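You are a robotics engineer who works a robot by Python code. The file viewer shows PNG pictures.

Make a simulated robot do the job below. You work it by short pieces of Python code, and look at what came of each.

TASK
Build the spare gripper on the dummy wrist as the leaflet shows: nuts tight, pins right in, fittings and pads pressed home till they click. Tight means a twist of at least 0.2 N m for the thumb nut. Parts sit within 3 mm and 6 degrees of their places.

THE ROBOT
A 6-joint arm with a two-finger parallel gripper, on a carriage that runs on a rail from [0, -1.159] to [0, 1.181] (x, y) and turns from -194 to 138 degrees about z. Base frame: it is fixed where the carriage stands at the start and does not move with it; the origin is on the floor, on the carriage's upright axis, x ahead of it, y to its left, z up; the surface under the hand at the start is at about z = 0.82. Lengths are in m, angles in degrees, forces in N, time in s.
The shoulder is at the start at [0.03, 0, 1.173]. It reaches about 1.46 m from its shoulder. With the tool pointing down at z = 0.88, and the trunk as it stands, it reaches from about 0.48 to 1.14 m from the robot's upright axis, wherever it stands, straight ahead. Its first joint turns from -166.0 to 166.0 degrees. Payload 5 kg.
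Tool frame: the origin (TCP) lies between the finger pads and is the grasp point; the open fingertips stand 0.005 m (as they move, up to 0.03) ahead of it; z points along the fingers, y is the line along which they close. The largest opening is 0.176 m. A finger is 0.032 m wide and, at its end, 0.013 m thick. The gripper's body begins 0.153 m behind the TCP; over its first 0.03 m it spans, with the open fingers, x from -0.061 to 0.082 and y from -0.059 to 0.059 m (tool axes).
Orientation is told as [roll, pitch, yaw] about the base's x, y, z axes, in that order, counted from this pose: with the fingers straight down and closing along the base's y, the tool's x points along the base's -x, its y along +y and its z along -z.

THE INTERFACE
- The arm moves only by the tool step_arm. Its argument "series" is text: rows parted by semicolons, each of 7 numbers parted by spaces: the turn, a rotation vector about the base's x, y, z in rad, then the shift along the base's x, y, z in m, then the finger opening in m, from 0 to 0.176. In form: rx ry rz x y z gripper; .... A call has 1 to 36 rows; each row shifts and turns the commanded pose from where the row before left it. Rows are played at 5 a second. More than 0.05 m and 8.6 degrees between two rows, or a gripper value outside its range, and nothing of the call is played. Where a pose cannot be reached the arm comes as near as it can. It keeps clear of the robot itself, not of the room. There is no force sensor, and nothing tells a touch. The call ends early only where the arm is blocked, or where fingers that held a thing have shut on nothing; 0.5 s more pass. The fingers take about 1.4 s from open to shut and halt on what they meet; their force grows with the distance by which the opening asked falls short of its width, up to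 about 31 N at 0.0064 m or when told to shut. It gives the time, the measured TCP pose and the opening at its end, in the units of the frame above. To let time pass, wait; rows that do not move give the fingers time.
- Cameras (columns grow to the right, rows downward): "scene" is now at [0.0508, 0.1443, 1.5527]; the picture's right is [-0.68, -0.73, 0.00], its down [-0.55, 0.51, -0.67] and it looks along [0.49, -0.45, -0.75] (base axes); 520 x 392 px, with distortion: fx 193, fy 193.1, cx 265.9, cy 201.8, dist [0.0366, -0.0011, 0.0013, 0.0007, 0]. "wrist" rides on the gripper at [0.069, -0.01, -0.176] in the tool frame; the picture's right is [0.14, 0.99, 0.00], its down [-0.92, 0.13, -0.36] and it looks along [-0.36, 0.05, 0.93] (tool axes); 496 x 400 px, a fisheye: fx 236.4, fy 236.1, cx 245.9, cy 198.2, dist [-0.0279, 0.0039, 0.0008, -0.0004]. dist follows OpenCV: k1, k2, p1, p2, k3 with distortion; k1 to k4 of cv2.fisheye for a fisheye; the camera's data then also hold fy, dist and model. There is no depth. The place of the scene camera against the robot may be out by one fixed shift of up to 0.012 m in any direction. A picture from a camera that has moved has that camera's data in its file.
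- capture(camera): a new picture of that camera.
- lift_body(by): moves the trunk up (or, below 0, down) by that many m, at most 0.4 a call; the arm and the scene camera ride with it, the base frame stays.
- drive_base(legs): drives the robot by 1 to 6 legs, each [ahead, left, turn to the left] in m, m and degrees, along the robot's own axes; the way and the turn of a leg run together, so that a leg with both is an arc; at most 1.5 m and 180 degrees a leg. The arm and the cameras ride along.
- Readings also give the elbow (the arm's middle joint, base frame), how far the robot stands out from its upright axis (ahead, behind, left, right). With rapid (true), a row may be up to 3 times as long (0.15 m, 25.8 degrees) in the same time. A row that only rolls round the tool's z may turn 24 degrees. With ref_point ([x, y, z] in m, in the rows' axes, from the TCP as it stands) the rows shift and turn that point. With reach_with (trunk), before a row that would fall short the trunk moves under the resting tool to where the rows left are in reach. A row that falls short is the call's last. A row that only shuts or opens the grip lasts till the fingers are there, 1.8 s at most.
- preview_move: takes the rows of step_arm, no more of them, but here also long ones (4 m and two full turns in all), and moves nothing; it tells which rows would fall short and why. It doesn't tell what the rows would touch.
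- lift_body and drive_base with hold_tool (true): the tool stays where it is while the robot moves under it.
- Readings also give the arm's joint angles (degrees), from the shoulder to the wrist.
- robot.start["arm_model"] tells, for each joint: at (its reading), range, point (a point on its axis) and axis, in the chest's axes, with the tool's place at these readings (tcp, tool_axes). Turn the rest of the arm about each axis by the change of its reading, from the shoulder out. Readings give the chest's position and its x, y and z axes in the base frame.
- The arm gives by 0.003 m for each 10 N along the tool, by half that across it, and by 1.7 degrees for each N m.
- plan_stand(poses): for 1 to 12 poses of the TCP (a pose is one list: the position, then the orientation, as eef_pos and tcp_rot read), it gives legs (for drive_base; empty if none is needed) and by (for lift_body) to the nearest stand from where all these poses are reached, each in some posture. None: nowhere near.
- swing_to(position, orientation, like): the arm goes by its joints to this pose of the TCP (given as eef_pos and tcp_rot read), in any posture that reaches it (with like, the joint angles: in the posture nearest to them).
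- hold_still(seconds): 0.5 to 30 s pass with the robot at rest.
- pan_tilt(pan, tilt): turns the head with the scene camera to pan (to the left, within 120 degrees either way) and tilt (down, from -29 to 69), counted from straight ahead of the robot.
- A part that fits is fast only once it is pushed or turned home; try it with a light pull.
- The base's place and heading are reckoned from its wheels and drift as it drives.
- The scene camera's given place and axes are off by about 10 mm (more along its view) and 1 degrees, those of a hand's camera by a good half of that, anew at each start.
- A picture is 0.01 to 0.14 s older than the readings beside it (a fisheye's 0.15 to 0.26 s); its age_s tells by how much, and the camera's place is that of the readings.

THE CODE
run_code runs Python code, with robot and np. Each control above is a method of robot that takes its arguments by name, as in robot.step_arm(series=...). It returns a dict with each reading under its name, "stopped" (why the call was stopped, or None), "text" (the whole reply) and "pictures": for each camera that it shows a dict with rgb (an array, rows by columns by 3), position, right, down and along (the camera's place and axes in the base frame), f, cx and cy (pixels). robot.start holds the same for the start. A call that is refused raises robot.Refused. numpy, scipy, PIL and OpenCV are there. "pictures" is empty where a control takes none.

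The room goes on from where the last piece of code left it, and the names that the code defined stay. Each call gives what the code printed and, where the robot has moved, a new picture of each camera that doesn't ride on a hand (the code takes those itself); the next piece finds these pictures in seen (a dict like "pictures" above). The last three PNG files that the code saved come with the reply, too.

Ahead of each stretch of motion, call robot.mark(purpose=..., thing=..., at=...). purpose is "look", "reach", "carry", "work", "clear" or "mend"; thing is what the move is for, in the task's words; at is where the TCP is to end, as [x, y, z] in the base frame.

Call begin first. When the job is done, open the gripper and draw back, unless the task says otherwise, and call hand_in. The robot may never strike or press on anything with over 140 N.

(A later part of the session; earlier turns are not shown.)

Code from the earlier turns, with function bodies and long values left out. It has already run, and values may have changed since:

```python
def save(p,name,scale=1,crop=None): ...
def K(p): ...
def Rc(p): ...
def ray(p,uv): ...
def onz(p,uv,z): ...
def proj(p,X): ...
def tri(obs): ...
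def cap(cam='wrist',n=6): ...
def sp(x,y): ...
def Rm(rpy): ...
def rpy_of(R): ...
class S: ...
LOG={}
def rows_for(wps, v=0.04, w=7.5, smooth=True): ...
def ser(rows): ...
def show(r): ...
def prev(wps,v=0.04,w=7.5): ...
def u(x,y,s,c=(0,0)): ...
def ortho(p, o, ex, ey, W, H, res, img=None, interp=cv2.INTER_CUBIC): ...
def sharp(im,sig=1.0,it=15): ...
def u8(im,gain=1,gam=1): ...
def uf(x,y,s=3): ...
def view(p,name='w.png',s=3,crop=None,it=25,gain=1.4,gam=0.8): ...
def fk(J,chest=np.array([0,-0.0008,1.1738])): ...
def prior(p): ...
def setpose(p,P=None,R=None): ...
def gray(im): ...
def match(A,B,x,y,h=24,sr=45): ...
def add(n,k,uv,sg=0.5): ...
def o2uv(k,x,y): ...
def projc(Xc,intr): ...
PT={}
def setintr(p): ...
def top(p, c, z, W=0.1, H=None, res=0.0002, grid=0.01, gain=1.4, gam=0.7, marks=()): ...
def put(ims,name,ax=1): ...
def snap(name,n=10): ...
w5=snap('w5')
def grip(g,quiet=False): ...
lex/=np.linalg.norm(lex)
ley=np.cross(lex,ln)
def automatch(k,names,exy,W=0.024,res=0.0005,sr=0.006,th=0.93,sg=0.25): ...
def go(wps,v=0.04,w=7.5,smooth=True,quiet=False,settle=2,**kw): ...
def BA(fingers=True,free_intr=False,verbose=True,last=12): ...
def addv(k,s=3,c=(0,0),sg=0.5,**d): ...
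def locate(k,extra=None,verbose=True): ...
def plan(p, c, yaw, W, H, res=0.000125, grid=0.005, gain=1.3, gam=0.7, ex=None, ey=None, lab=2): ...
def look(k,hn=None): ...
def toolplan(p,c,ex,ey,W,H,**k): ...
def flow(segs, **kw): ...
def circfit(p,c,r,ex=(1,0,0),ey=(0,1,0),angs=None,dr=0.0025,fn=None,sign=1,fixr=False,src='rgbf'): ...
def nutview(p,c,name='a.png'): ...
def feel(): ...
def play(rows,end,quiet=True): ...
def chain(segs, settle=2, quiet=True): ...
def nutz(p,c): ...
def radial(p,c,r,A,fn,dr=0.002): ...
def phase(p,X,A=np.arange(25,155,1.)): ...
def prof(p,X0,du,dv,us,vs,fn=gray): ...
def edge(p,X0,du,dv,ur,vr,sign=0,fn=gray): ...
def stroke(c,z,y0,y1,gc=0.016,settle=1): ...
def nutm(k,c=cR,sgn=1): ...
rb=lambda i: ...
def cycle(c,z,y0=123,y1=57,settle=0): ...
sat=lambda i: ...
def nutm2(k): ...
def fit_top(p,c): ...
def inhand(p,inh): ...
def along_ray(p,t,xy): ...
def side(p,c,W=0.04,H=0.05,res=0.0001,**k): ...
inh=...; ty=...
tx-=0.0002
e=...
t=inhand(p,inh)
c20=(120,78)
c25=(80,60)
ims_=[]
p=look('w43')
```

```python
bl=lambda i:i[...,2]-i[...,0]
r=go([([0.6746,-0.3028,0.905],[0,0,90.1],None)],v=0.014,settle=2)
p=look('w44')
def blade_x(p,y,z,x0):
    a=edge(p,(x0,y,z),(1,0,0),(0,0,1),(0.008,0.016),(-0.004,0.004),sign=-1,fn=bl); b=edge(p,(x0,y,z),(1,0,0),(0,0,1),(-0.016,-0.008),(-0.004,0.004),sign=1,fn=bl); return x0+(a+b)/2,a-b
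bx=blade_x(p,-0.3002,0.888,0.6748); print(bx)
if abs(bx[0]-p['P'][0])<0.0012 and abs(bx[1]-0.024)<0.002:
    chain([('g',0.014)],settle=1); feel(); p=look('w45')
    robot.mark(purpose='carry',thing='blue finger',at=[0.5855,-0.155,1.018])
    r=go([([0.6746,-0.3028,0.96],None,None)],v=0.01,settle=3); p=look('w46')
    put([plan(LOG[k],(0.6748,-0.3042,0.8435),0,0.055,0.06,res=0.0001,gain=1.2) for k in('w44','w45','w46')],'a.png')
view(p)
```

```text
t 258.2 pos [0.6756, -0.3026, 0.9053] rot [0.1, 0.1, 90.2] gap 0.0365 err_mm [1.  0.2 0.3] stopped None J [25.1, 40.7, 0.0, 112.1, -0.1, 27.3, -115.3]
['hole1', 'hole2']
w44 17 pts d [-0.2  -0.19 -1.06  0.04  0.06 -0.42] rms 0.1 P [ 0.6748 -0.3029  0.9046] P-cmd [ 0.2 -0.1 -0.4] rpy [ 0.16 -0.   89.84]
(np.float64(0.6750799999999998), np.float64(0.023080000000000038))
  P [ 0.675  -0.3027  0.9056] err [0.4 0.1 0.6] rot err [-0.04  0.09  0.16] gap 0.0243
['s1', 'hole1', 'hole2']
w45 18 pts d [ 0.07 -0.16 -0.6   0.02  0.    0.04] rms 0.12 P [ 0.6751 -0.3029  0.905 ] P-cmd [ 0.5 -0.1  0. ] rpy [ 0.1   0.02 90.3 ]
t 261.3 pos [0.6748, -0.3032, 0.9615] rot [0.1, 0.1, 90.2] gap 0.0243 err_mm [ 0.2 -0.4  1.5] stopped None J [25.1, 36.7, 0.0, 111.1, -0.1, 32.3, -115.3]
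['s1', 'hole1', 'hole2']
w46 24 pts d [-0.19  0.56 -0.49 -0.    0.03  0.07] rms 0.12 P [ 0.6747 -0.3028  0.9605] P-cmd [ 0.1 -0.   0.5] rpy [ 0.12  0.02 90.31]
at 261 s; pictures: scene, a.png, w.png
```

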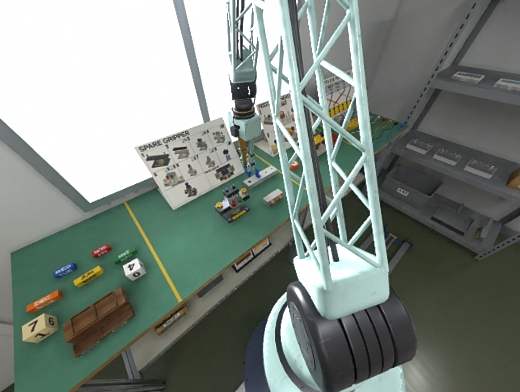

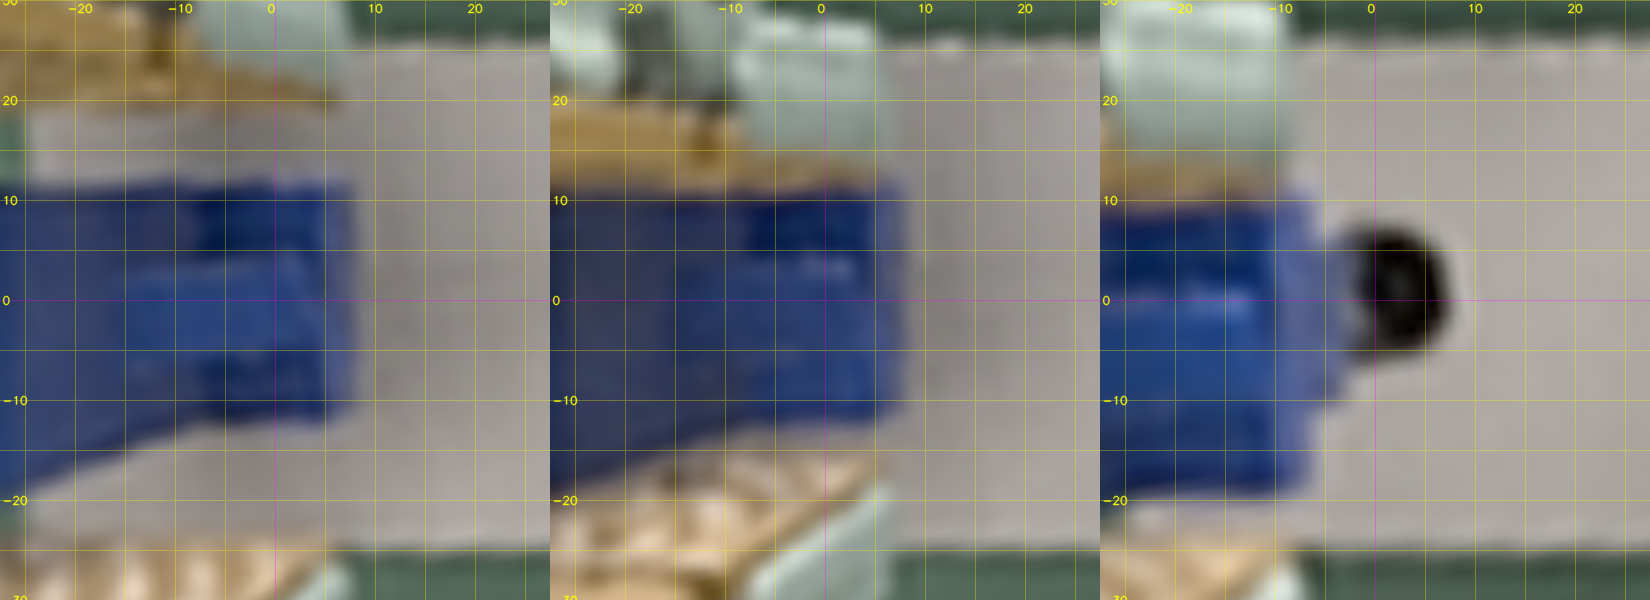

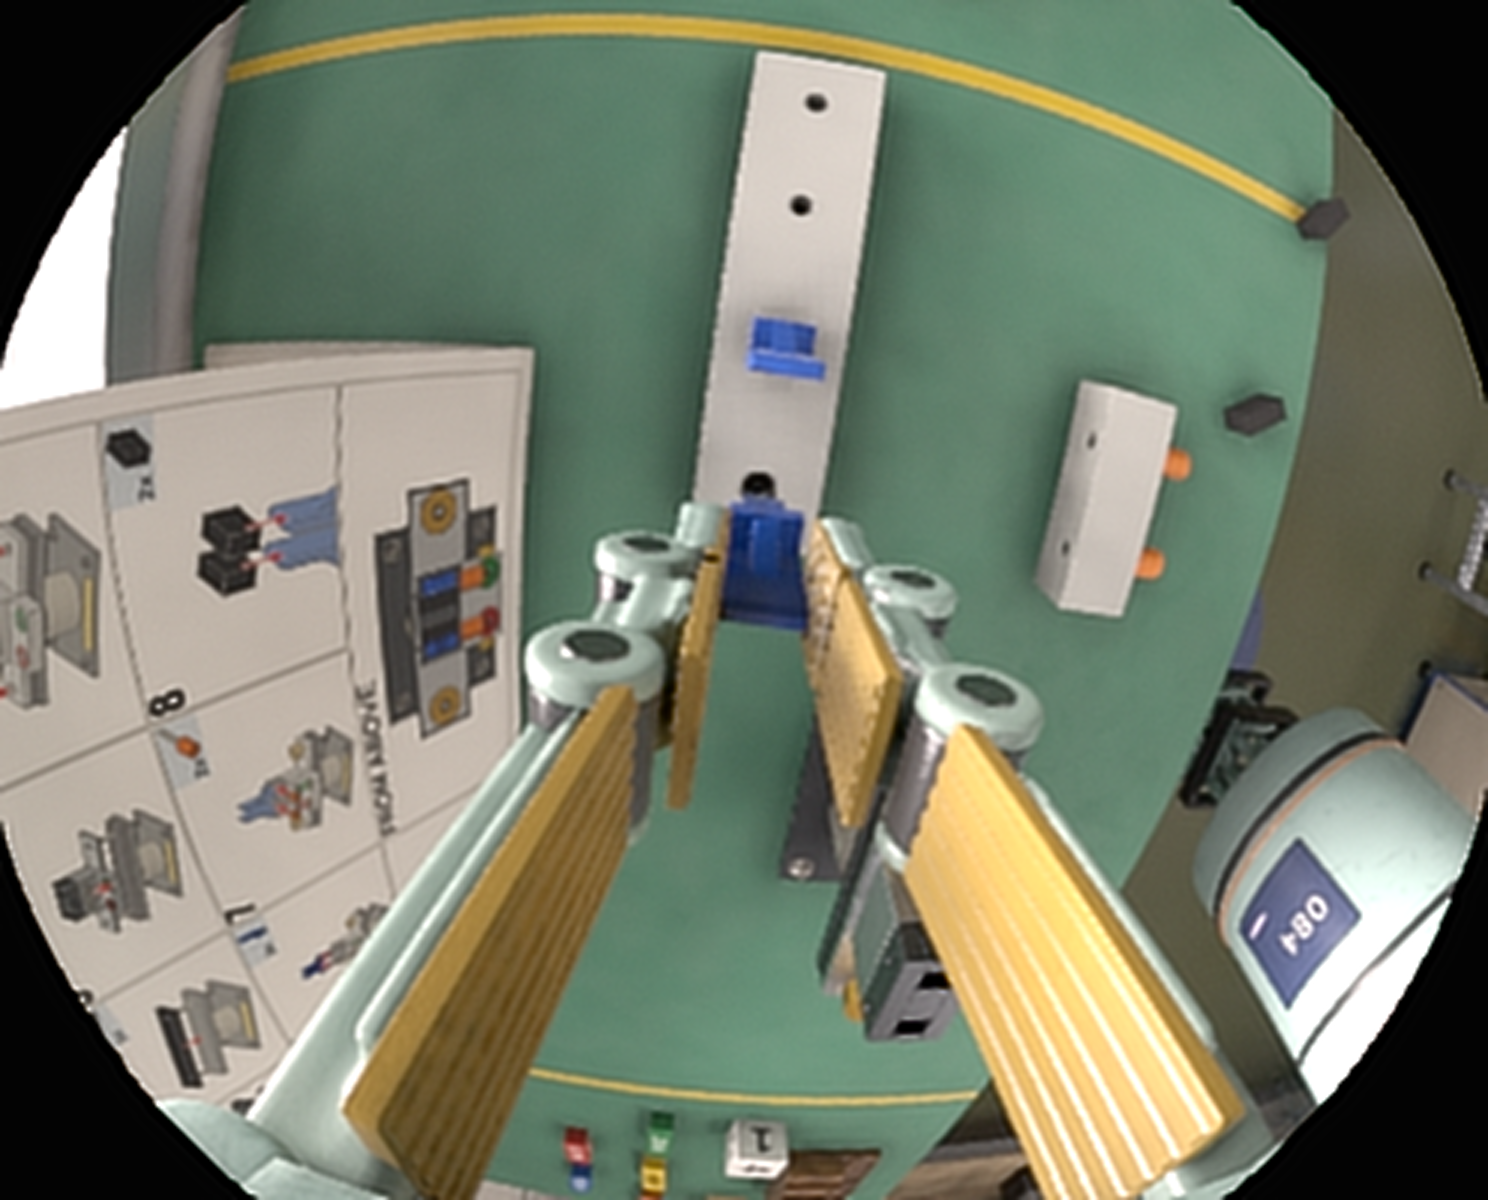

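```python
locate('n2_18')
ims_=[plan(LOG[k],(0.5853,-0.1397,0.957),0,0.07,0.045,res=0.0001,gain=1.3) for k in ('w28','n2_0','w19','n1_end')]
put([np.hstack(ims_[:2]),np.hstack(ims_[2:])],'a.png',0)
cc=(PT['L13']+PT['L14'])/2
put([plan(w5,cc,0,0.125,0.05,res=0.00008,ex=lex,ey=ley,gain=1.5,grid=0.005)],'b.png')
r=go([([0.668,-0.29,1.01],None,None),([0.61,-0.20,1.05],None,None),([0.5852,-0.1555,1.052],None,None),([0.5852,-0.1552,1.043],None,None)],v=0.025,settle=3)
p=look('w47'); 
put([plan(p,(0.5853,-0.1567,0.957),0,0.07,0.06,res=0.0001,gain=1.3),plan(p,(0.5853,-0.1567,p['P'][2]-0.0795),0,0.07,0.06,res=0.0001,gain=1.3)],'c.png')
```

```text
Traceback (most recent call last):
  File "code68", line 2, in <module>
    locate('n2_18')
    ~~~~~~^^^^^^^^^
  File "code20", line 12, in locate
    s=least_squares(res,np.zeros(6),loss='soft_l1',f_scale=2);P,R,e=res(s.x,True);setpose(p,P,R)
  File "code20", line 9, in res
    e=projc(((X-P)@R-M['T'])@M['Q'],M['intr'])-uv
              ~^~
ValueError: operands could not be broadcast together with shapes (0,) (3,)
at 261 s; pictures: none, as the robot has not moved
```

```python
ims_=[plan(LOG[k],(0.5853,-0.1397,0.957),0,0.07,0.045,res=0.0001,gain=1.3) for k in ('w28','n2_0','w19','n1_end')]
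put([np.hstack(ims_[:2]),np.hstack(ims_[2:])],'a.png',0)
cc=(PT['L13']+PT['L14'])/2
put([plan(w5,cc,0,0.125,0.05,res=0.00008,ex=lex,ey=ley,gain=1.5,grid=0.005)],'b.png')
r=go([([0.668,-0.29,1.01],None,None),([0.61,-0.20,1.05],None,None),([0.5852,-0.1555,1.052],None,None),([0.5852,-0.1552,1.044],None,None)],v=0.025,settle=3)
p=look('w47'); 
put([plan(p,(0.5853,-0.1567,0.957),0,0.07,0.06,res=0.0001,gain=1.3),plan(p,(0.5853,-0.1567,p['P'][2]-0.0795),0,0.07,0.06,res=0.0001,gain=1.3)],'c.png')
```

```text
t 264.2 pos [0.5861, -0.1553, 1.0443] rot [0.1, 0.1, 90.2] gap 0.0243 err_mm [ 0.9 -0.1  0.3] stopped None J [15.6, 22.8, 0.0, 125.6, 0.0, 31.7, -105.8]
[]
w47 30 pts d [-0.28  0.38 -0.2   0.03  0.11  0.08] rms 0.09 P [ 0.5858 -0.1557  1.0444] P-cmd [ 0.6 -0.5  0.4] rpy [ 0.19 -0.02 90.31]
at 264 s; pictures: scene, a.png, b.png, c.png
```

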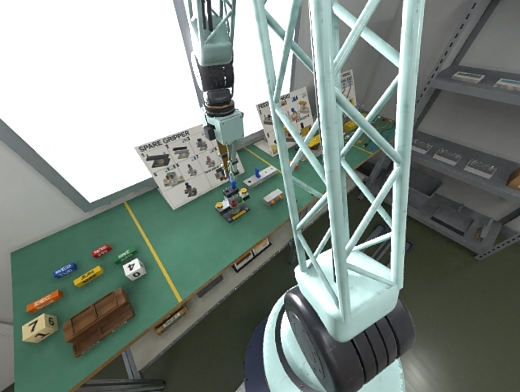

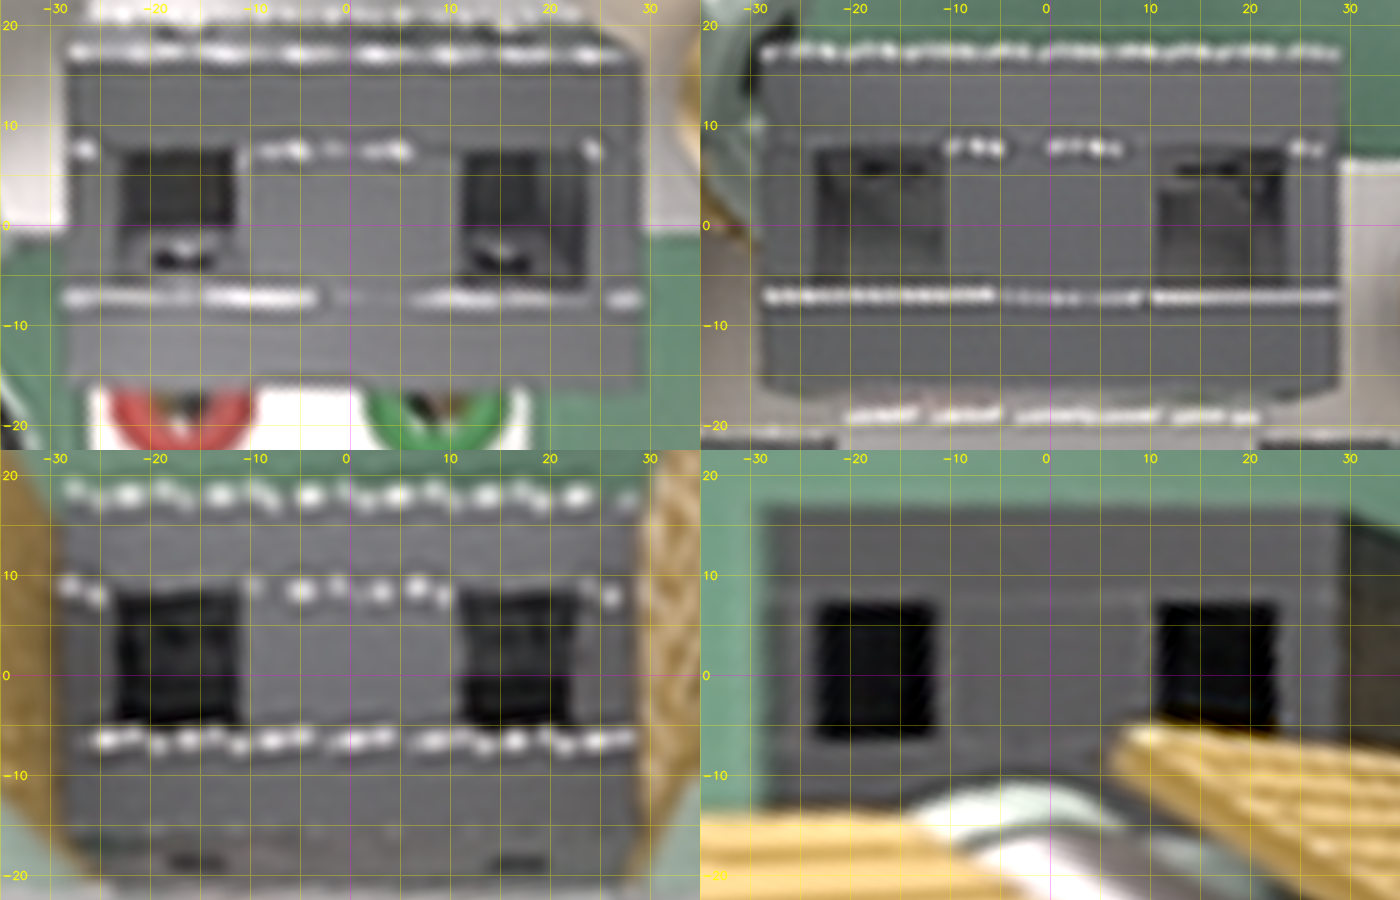

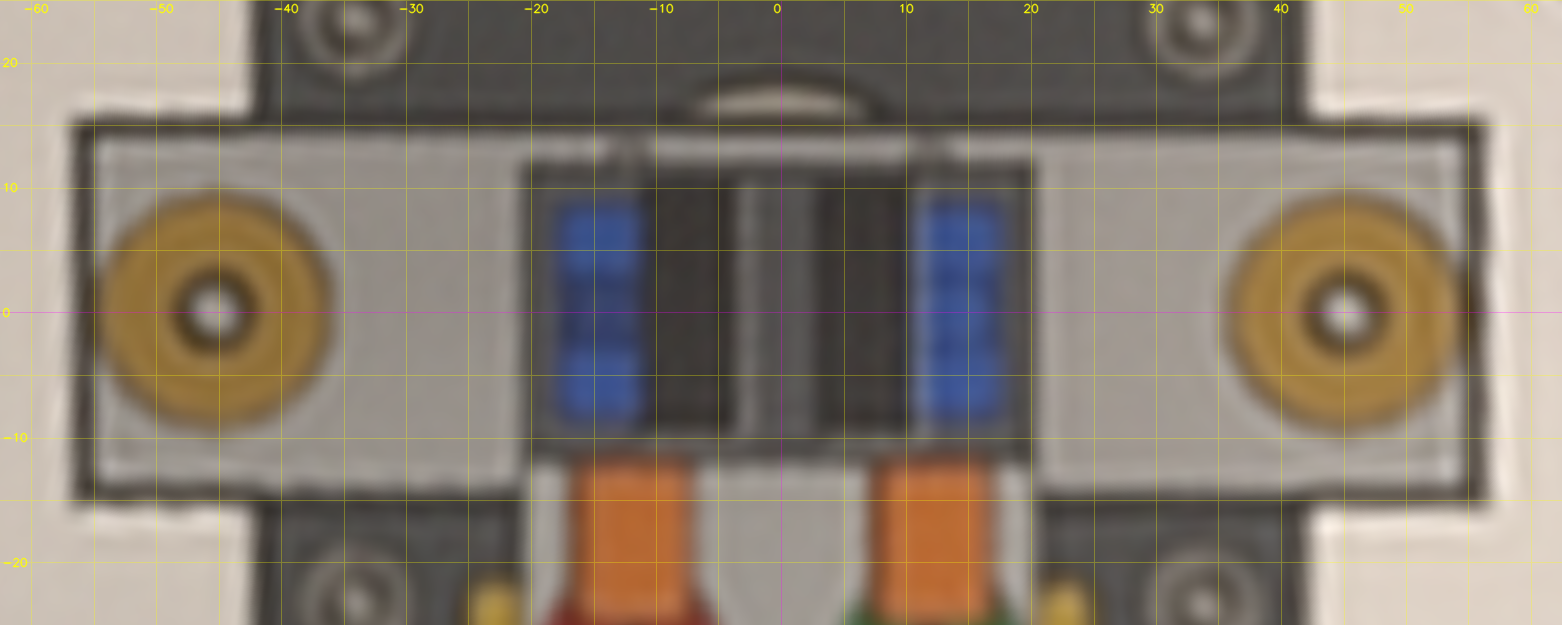

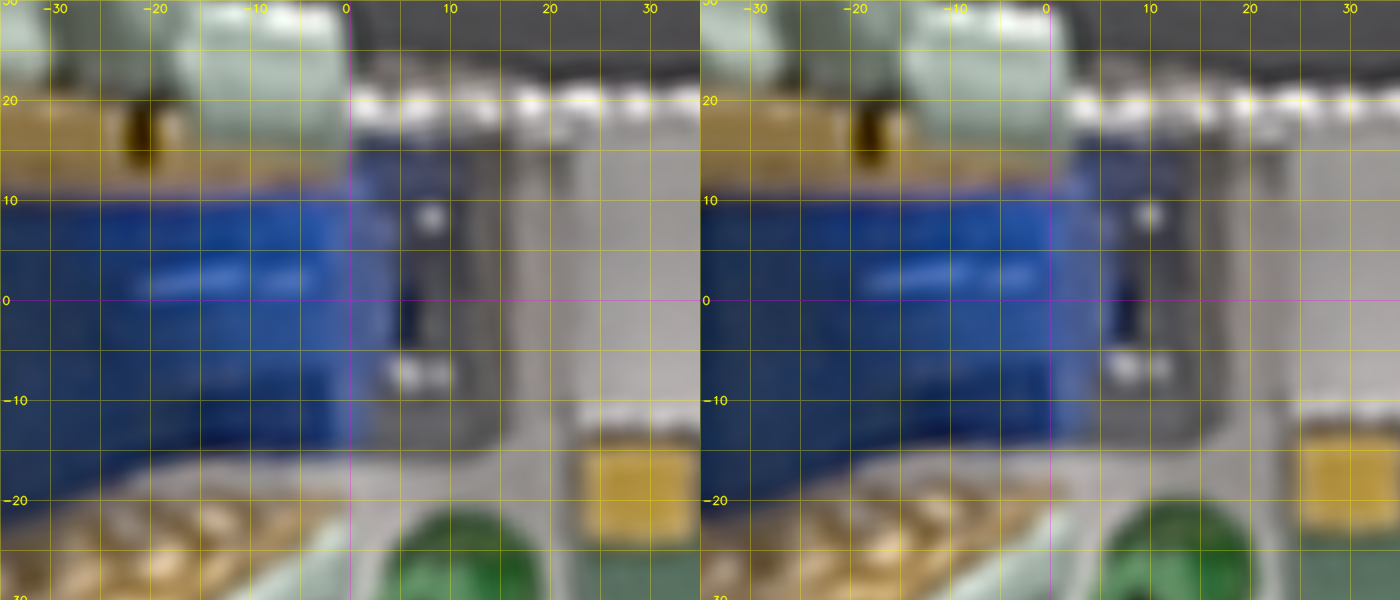

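```python
r=go([([0.5852,-0.1548,1.040],[0,0,90],None),([0.5852,-0.1548,1.032],None,None)],v=0.003,settle=1); P,e,a=feel()
p=look('w48')
put([plan(p,(0.5857,-0.1567,0.957),0,0.07,0.06,res=0.0001,gain=1.3),plan(p,(0.5857,-0.1567,p['P'][2]-0.0615),0,0.07,0.06,res=0.0001,gain=1.3)],'c.png')
```

```text
t 265.7 pos [0.5857, -0.1544, 1.0334] rot [0.1, 0.1, 90.2] gap 0.0243 err_mm [0.5 0.4 1.4] stopped None J [15.5, 23.8, 0.0, 126.2, -0.1, 30.2, -105.8]
  P [ 0.5853 -0.1549  1.0328] err [ 0.1 -0.1  0.8] rot err [-0.01  0.14  0.29] gap 0.0243
[]
w48 30 pts d [ 0.47 -0.1   0.53 -0.02 -0.05 -0.  ] rms 0.09 P [ 0.5858 -0.155   1.0333] P-cmd [ 0.6 -0.2  1.3] rpy [ 0.1   0.03 90.29]
at 266 s; pictures: scene, c.png
```

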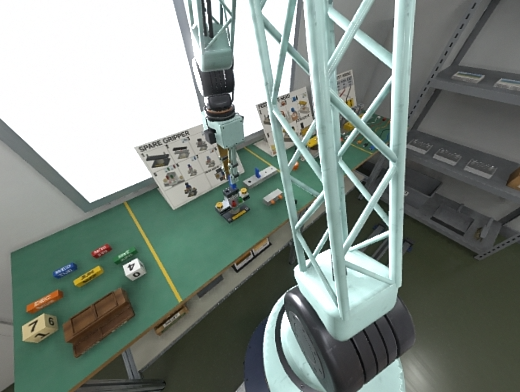

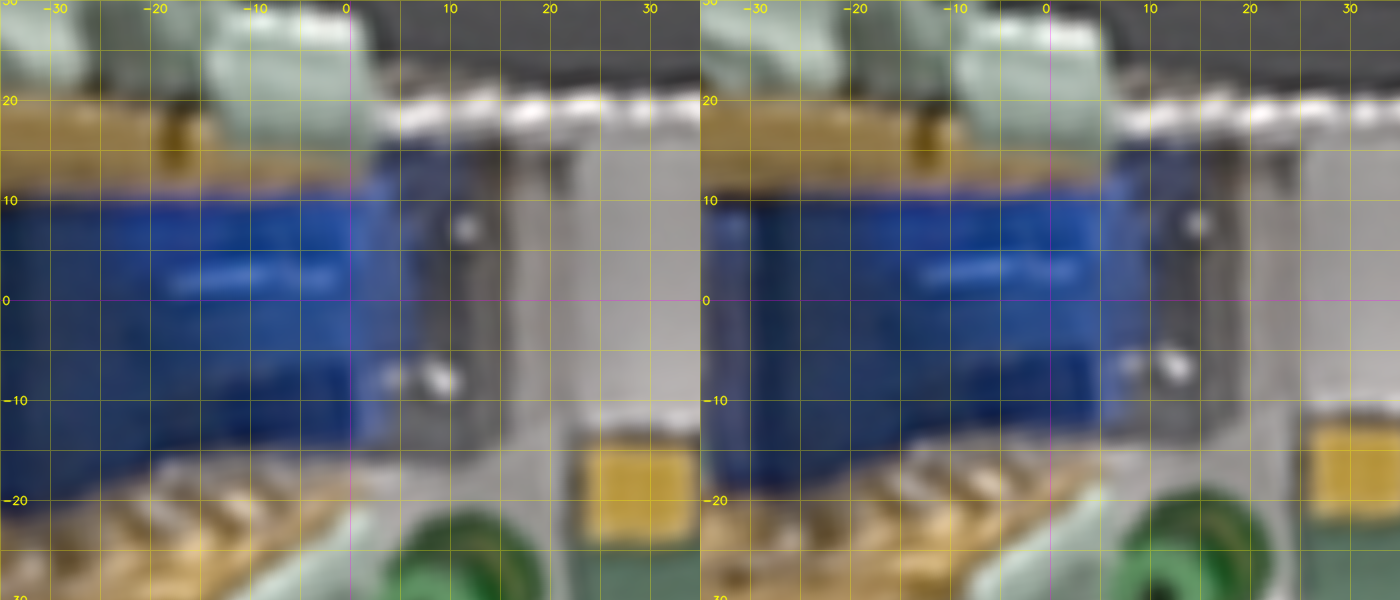

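```python
r=go([([0.5852,-0.1550,1.027],None,None)],v=0.003,settle=0); P,e,a=feel()
if e[2]<2.5:
    r=go([([0.5852,-0.1550,1.0155],None,None)],v=0.004,settle=1); P,e,a=feel()
p=look('w49')
put([plan(p,(0.5857,-0.1567,0.957),0,0.07,0.06,res=0.0001,gain=1.3),plan(p,(0.5857,-0.1567,p['P'][2]-0.0615),0,0.07,0.06,res=0.0001,gain=1.3)],'c.png')
```

```text
t 266.4 pos [0.5856, -0.1542, 1.0273] rot [0.2, 0.1, 90.2] gap 0.0243 err_mm [0.4 0.8 0.3] stopped None J [15.5, 24.1, 0.0, 126.4, -0.1, 29.6, -105.8]
  P [ 0.5855 -0.1549  1.0275] err [0.3 0.1 0.5] rot err [0.01 0.18 0.26] gap 0.0243
t 267.5 pos [0.5856, -0.1551, 1.0184] rot [0.1, 0.1, 90.2] gap 0.0243 err_mm [ 0.4 -0.1  2.9] stopped None J [15.5, 24.9, 0.0, 126.7, 0.0, 28.6, -105.9]
  P [ 0.5859 -0.1549  1.0187] err [0.7 0.1 3.2] rot err [0.04 0.14 0.28] gap 0.0243
[]
w49 23 pts d [-0.3  -0.11  0.44 -0.01 -0.02  0.03] rms 0.07 P [ 0.5856 -0.155   1.0192] P-cmd [ 0.4 -0.   3.7] rpy [ 0.12 -0.03 90.31]
at 268 s; pictures: scene, c.png
```

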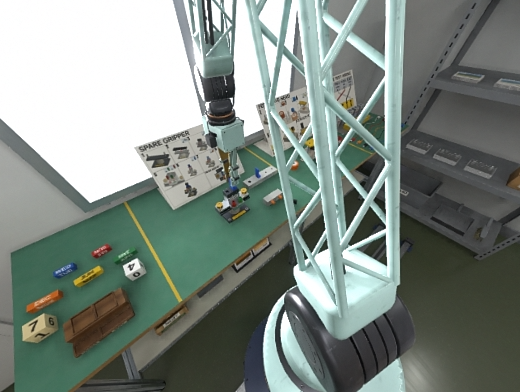

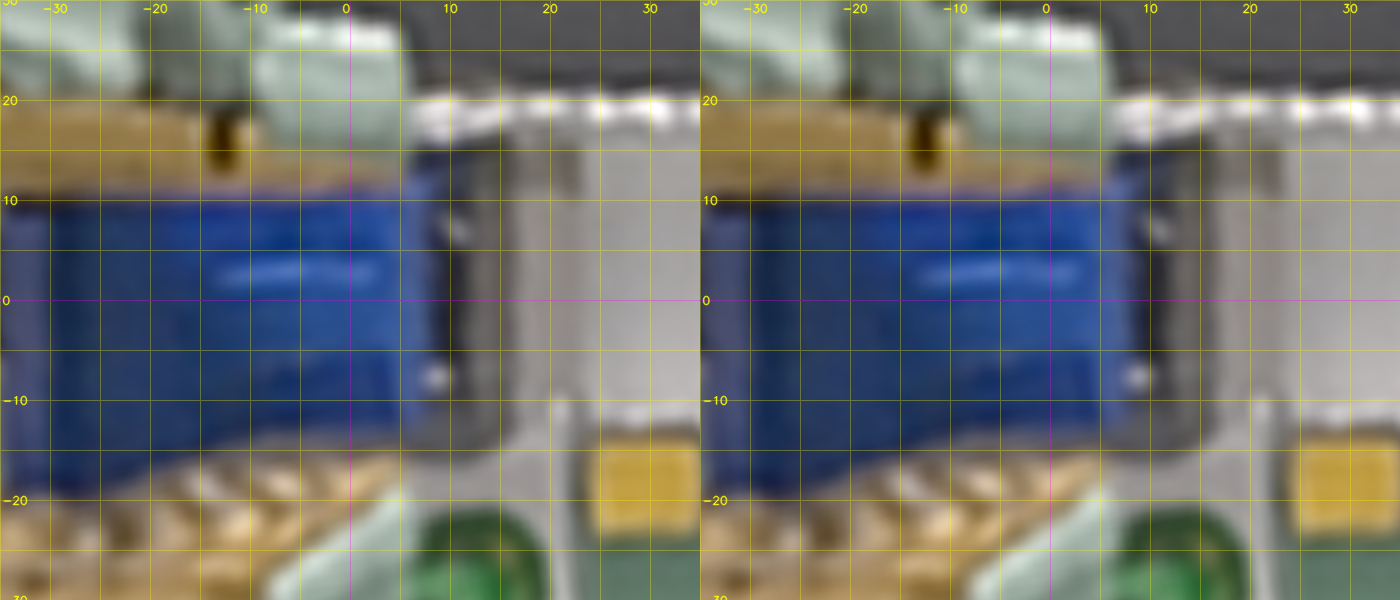

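```python
robot.mark(purpose='clear',thing='blue finger',at=[0.5855,-0.16,1.06])
chain([([([0.5852,-0.1550,1.0185],None,None)],0.004,10,False),('g',0.036),([([0.5852,-0.157,1.045],None,None),([0.5855,-0.175,1.058],None,None)],0.022,8,True)],settle=0)
robot.mark(purpose='reach',thing='second blue finger',at=[0.6748,-0.3629,0.905])
r=go([([0.61,-0.23,1.055],None,None),([0.672,-0.355,0.985],None,None),([0.6746,-0.3628,0.945],None,None)],v=0.04,settle=2)
p=look('w50'); bx=blade_x(p,-0.3602,0.888,0.6748); ey_=edge(p,(0.675,-0.372,0.8435),(0,-1,0),(1,0,0),(-0.004,0.004),(-0.008,0.008),sign=-1,fn=bl); print(bx,ey_, edge(LOG['w43'],(0.675,-0.312,0.8435),(0,-1,0),(1,0,0),(-0.004,0.004),(-0.008,0.008),sign=-1,fn=bl))
if abs(bx[0]-p['P'][0])<0.002 and abs(bx[1]-0.024)<0.002 and abs(ey_)<0.0015:
    r=go([([S.pos[0]+bx[0]-p['P'][0],-0.3628,0.905],None,None)],v=0.014,settle=2)
    p=look('w51'); bx=blade_x(p,-0.3602,0.888,0.6748); print(bx)
    if abs(bx[0]-p['P'][0])<0.0012 and abs(bx[1]-0.024)<0.002:
        chain([('g',0.014)],settle=1); feel(); p=look('w52')
put([plan(p,(0.6748,-0.3642,0.8435),0,0.055,0.06,res=0.0001,gain=1.2),plan(LOG['w45'],(0.6748,-0.3042,0.8435),0,0.055,0.06,res=0.0001,gain=1.2)],'a.png')
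view(p)
```

```text
t 271.5 pos [0.6744, -0.3618, 0.947] rot [0.2, -0.1, 89.8] gap 0.036 err_mm [-0.2  1.   2. ] stopped None J [29.4, 39.2, 0.0, 107.6, 0.1, 33.5, -119.2]
['hole1', 'hole2']
w50 12 pts d [ 0.55 -1.01 -1.14  0.13  0.08 -0.13] rms 0.21 P [ 0.6748 -0.3634  0.9455] P-cmd [ 0.2 -0.6  0.5] rpy [ 0.3  -0.31 89.66]
(np.float64(0.6754399999999998), np.float64(0.02404)) -0.000899999999999992 -0.0010199999999999923
t 272.9 pos [0.676, -0.3631, 0.9068] rot [0.1, 0.0, 89.8] gap 0.036 err_mm [ 0.8 -0.3  1.8] stopped None J [29.3, 42.1, 0.0, 108.2, -0.1, 29.9, -119.1]
['hole1', 'hole2']
w51 9 pts d [ 0.5   0.23 -1.11  0.02  0.04 -0.01] rms 0.16 P [ 0.6759 -0.3631  0.9055] P-cmd [ 0.7 -0.3  0.5] rpy [ 0.17 -0.08 89.82]
(np.float64(0.6749999999999998), np.float64(0.02328000000000003))
  P [ 0.6755 -0.3634  0.9065] err [ 0.3 -0.6  1.5] rot err [ 0.06  0.13 -0.2 ] gap 0.0238
['hole1', 'hole2']
w52 13 pts d [ 0.04  0.24 -0.2   0.02 -0.    0.05] rms 0.12 P [ 0.6756 -0.3631  0.9063] P-cmd [ 0.3 -0.3  1.3] rpy [ 0.13 -0.08 89.85]
at 274 s; pictures: scene, a.png, w.png
```

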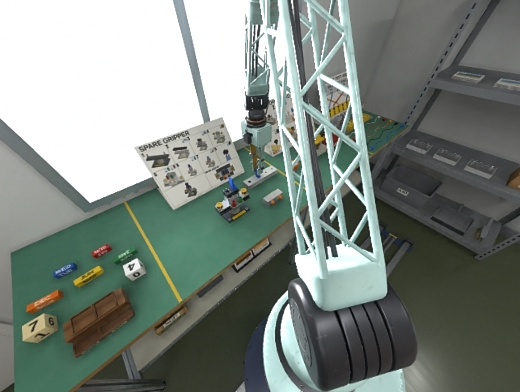

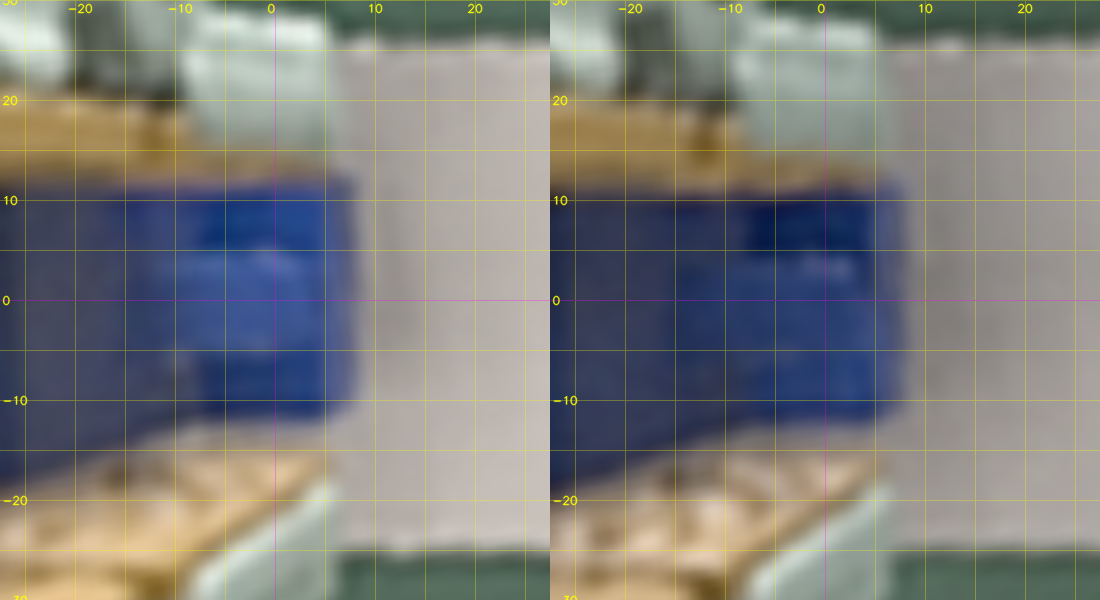

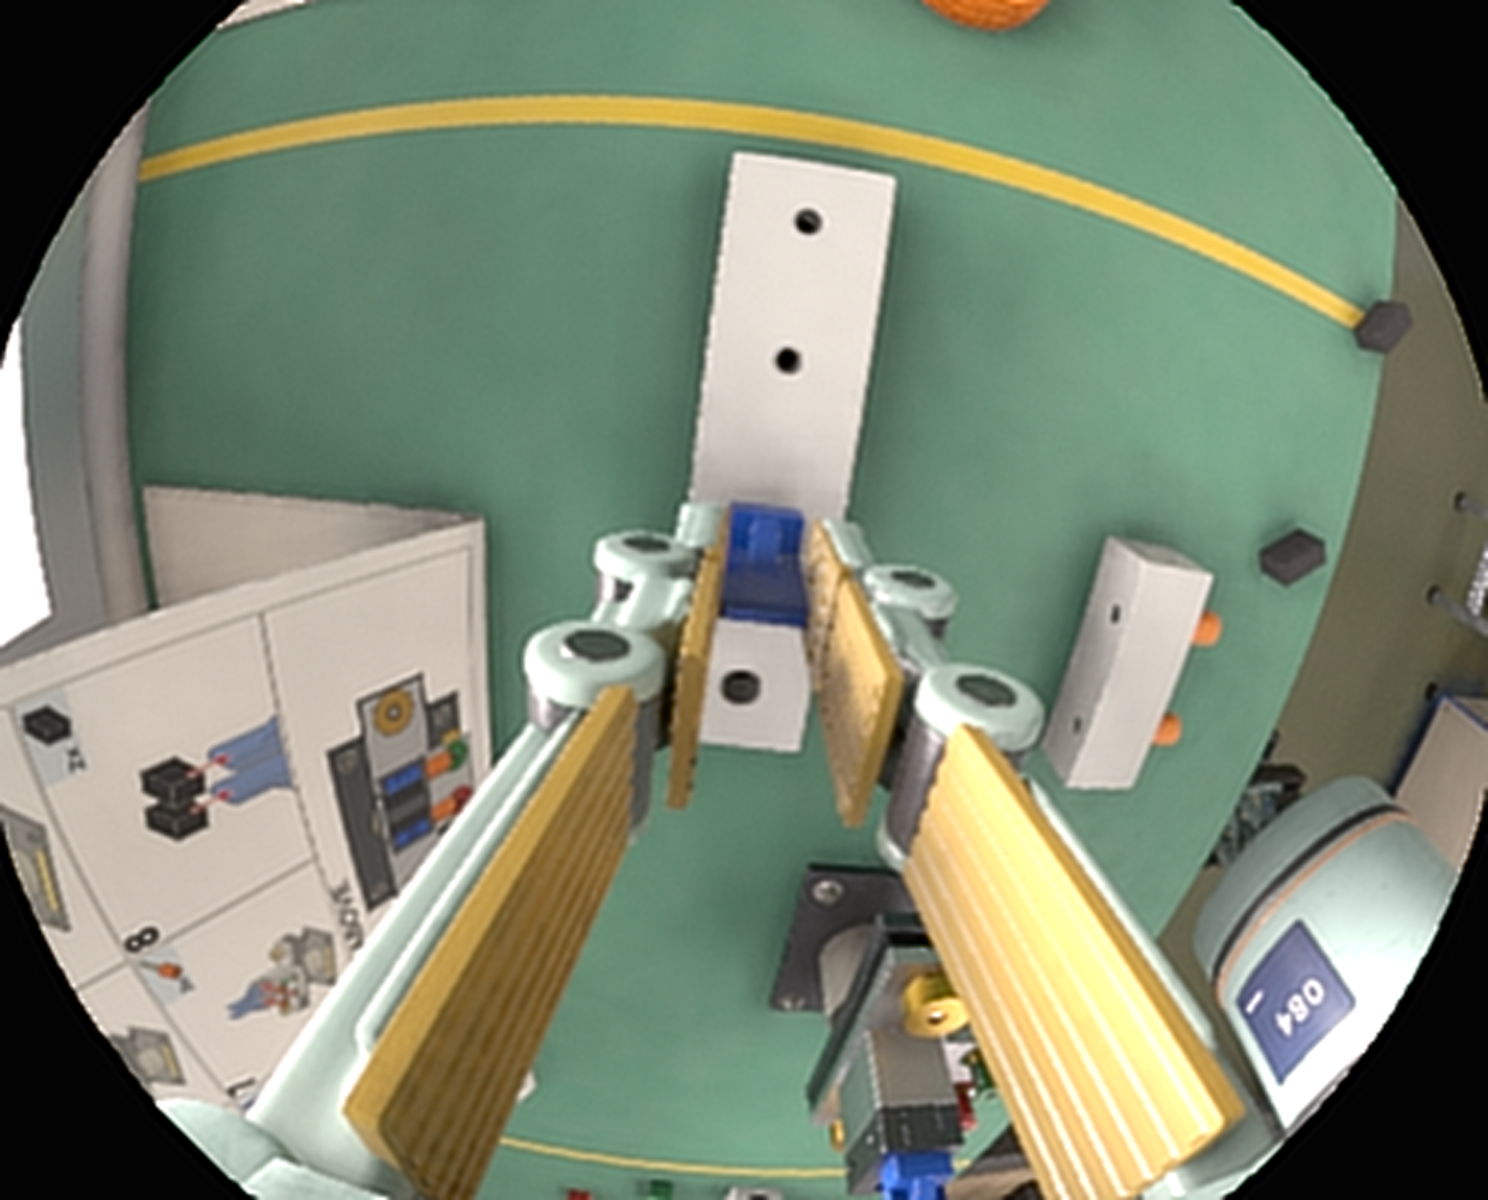

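```python
robot.mark(purpose='carry',thing='second blue finger',at=[0.5857,-0.1244,1.02])
x0=S.pos[0]
chain([([([x0,-0.3628,0.935],None,None)],0.011,8,False),([([x0,-0.355,0.96],[0,0,82],None),([0.66,-0.17,1.045],[0,0,-55],None),([0.62,-0.118,1.053],[0,0,-90],None),([0.5855,-0.1244,1.052],None,None),([0.5855,-0.1244,1.044],None,None)],0.022,8.4,True)],settle=3,quiet=False)
p=look('w53'); view(p)
put([plan(p,(0.5857,-0.1227,0.957),180,0.07,0.06,res=0.0001,gain=1.3),plan(p,(0.5857,-0.1227,p['P'][2]-0.0628),180,0.07,0.06,res=0.0001,gain=1.3)],'c.png')
```

```text
t 280.1 pos [0.5866, -0.1229, 1.0444] rot [-0.2, -0.2, -90.0] gap 0.0238 err_mm [1.1 1.5 0.4] stopped None J [12.4, 22.3, 0.0, 126.6, -0.4, 31.2, 77.9]
['s3', 'hole1', 'hole2', 'wheel']
w53 34 pts d [ 0.49  0.28 -0.49  0.09 -0.03  0.08] rms 0.14 P [ 0.5864 -0.1229  1.0446] P-cmd [0.9 1.5 0.6] rpy [ -0.12  -0.08 -89.88]
at 280 s; pictures: scene, w.png, c.png
```

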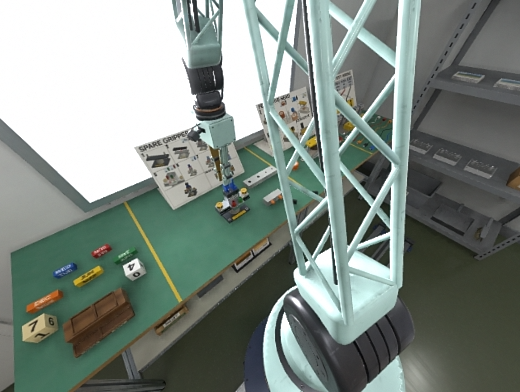

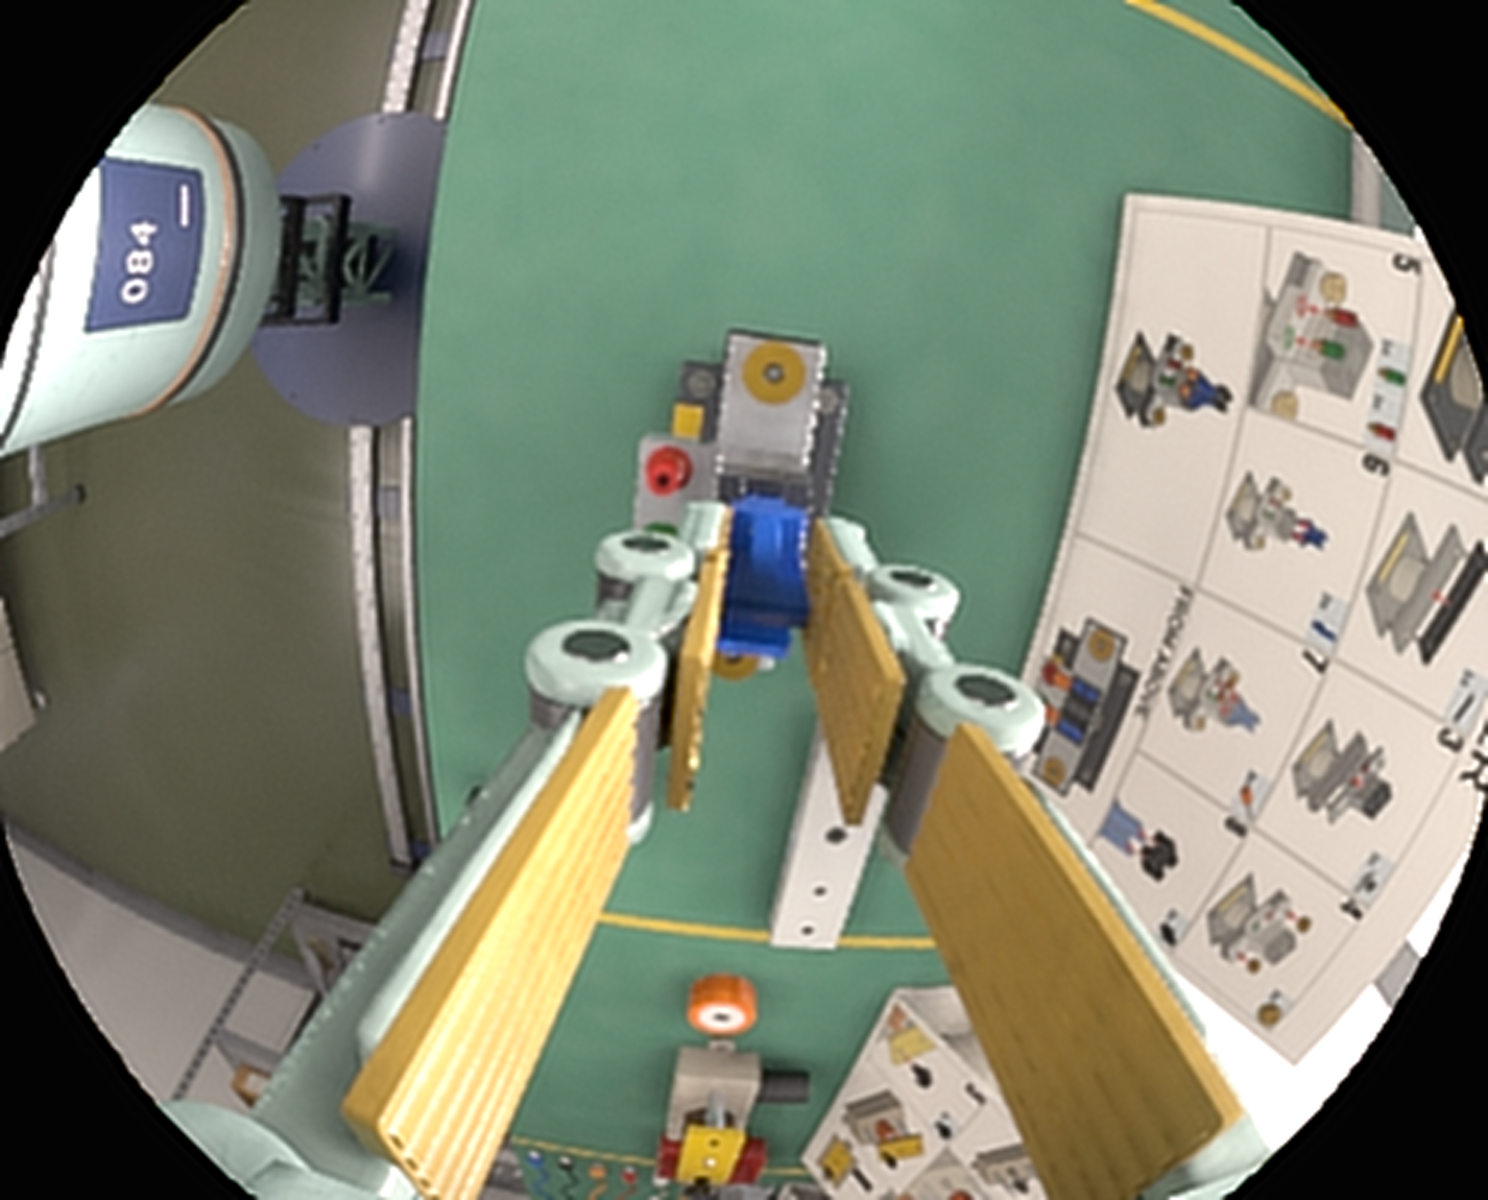

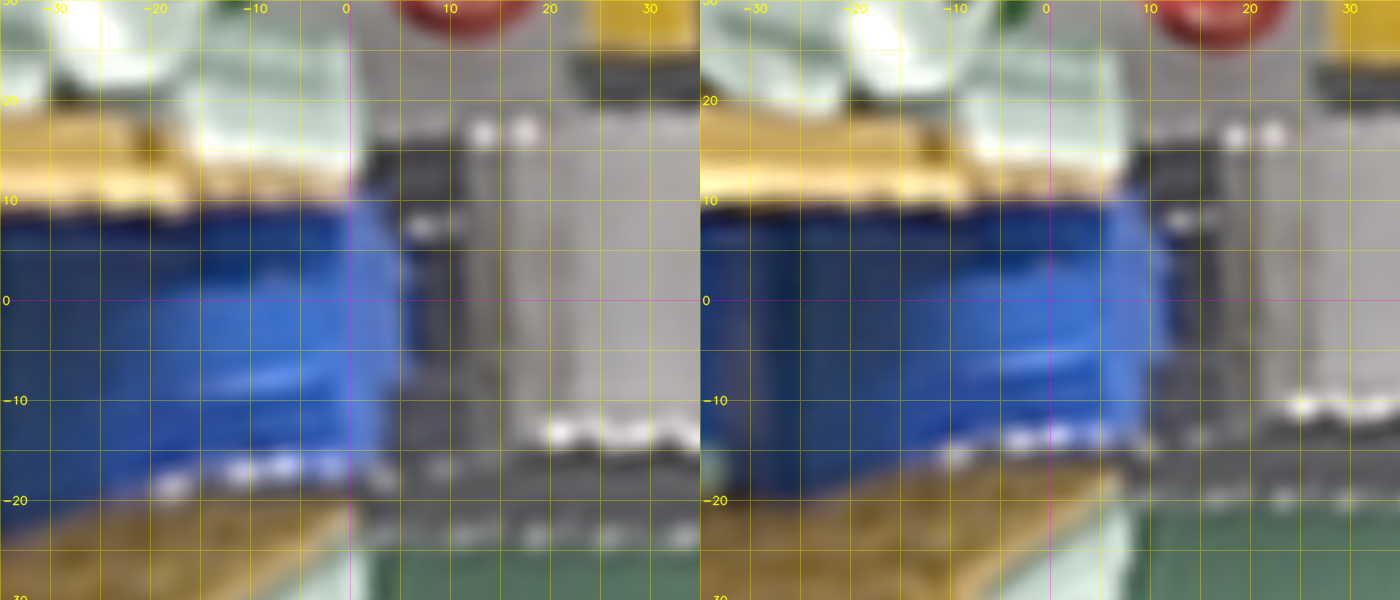

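```python
r=go([([0.5849,-0.1259,1.0415],None,None),([0.5849,-0.1259,1.033],None,None)],v=0.003,settle=0); P,e,a=feel()
if e[2]<2.2:
    r=go([([0.5849,-0.1259,1.028],None,None)],v=0.003,settle=0); P,e,a=feel()
    if e[2]<2.2: r=go([([0.5849,-0.1259,1.017],None,None)],v=0.004,settle=1); P,e,a=feel()
p=look('w54')
put([plan(p,(0.5857,-0.1227,0.957),180,0.07,0.06,res=0.0001,gain=1.3),plan(p,(0.5857,-0.1227,p['P'][2]-0.0628),180,0.07,0.06,res=0.0001,gain=1.3)],'c.png')
# pins in their block, and the pin holes in the tower
ims_=[plan(LOG[k],(0.495,-0.324,0.835),0,0.09,0.04,res=0.0001,gain=1.1) for k in ('w1','w33','n1_end','w52')]
put([np.hstack(ims_[:2]),np.hstack(ims_[2:]),np.hstack([plan(LOG[k],(0.536,-0.324,0.835),0,0.09,0.04,res=0.0001,gain=1.1,ex=[0,-1,0],ey=[0,0,-1]) for k in ('w52','w45')])],'a.png',0)
an=np.radians(-32.4); fw=np.array([np.cos(an),np.sin(an),0]); bc=np.array([0.466,-0.148,0.8875-0.01])
put([np.hstack([plan(LOG[k],bc+0.017*fw,0,0.08,0.04,res=0.0001,gain=1.3,ex=[-fw[1],fw[0],0],ey=[0,0,-1]) for k in ('w5','w9')]),np.hstack([plan(LOG[k],(0.5687,-0.1397,0.947),0,0.08,0.04,res=0.0001,gain=1.5,ex=[0,-1,0],ey=[0,0,-1]) for k in ('w33','w40')])],'b.png',0)
```

```text
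t 281.3 pos [0.5862, -0.1249, 1.0321] rot [-0.2, -0.1, -90.0] gap 0.0238 err_mm [ 1.3  1.  -0.9] stopped None J [12.6, 23.3, 0.0, 127.0, -0.3, 29.8, 77.5]
  P [ 0.5861 -0.1255  1.0328] err [ 1.2  0.4 -0.2] rot err [-0.14  0.16  0.12] gap 0.0238
t 282.1 pos [0.5851, -0.1262, 1.0289] rot [-0.2, -0.1, -90.0] gap 0.0238 err_mm [ 0.2 -0.3  0.9] stopped None J [12.6, 23.6, 0.0, 127.2, -0.3, 29.3, 77.6]
  P [ 0.5855 -0.1255  1.0291] err [0.6 0.4 1.1] rot err [-0.11  0.17  0.06] gap 0.0238
t 283.1 pos [0.5855, -0.1248, 1.0188] rot [-0.2, -0.2, -90.0] gap 0.0238 err_mm [0.6 1.1 1.8] stopped None J [12.5, 24.3, 0.0, 127.5, -0.5, 28.2, 77.9]
  P [ 0.586  -0.1249  1.02  ] err [1.1 1.  3. ] rot err [-0.21  0.15  0.03] gap 0.0238
['s3', 'hole1', 'hole2', 'wheel']
w54 31 pts d [ 0.59  0.22 -0.08  0.   -0.03  0.05] rms 0.15 P [ 0.5866 -0.1247  1.0199] P-cmd [1.7 1.2 2.9] rpy [ -0.12  -0.21 -89.92]
at 283 s; pictures: scene, c.png, a.png, b.png
```

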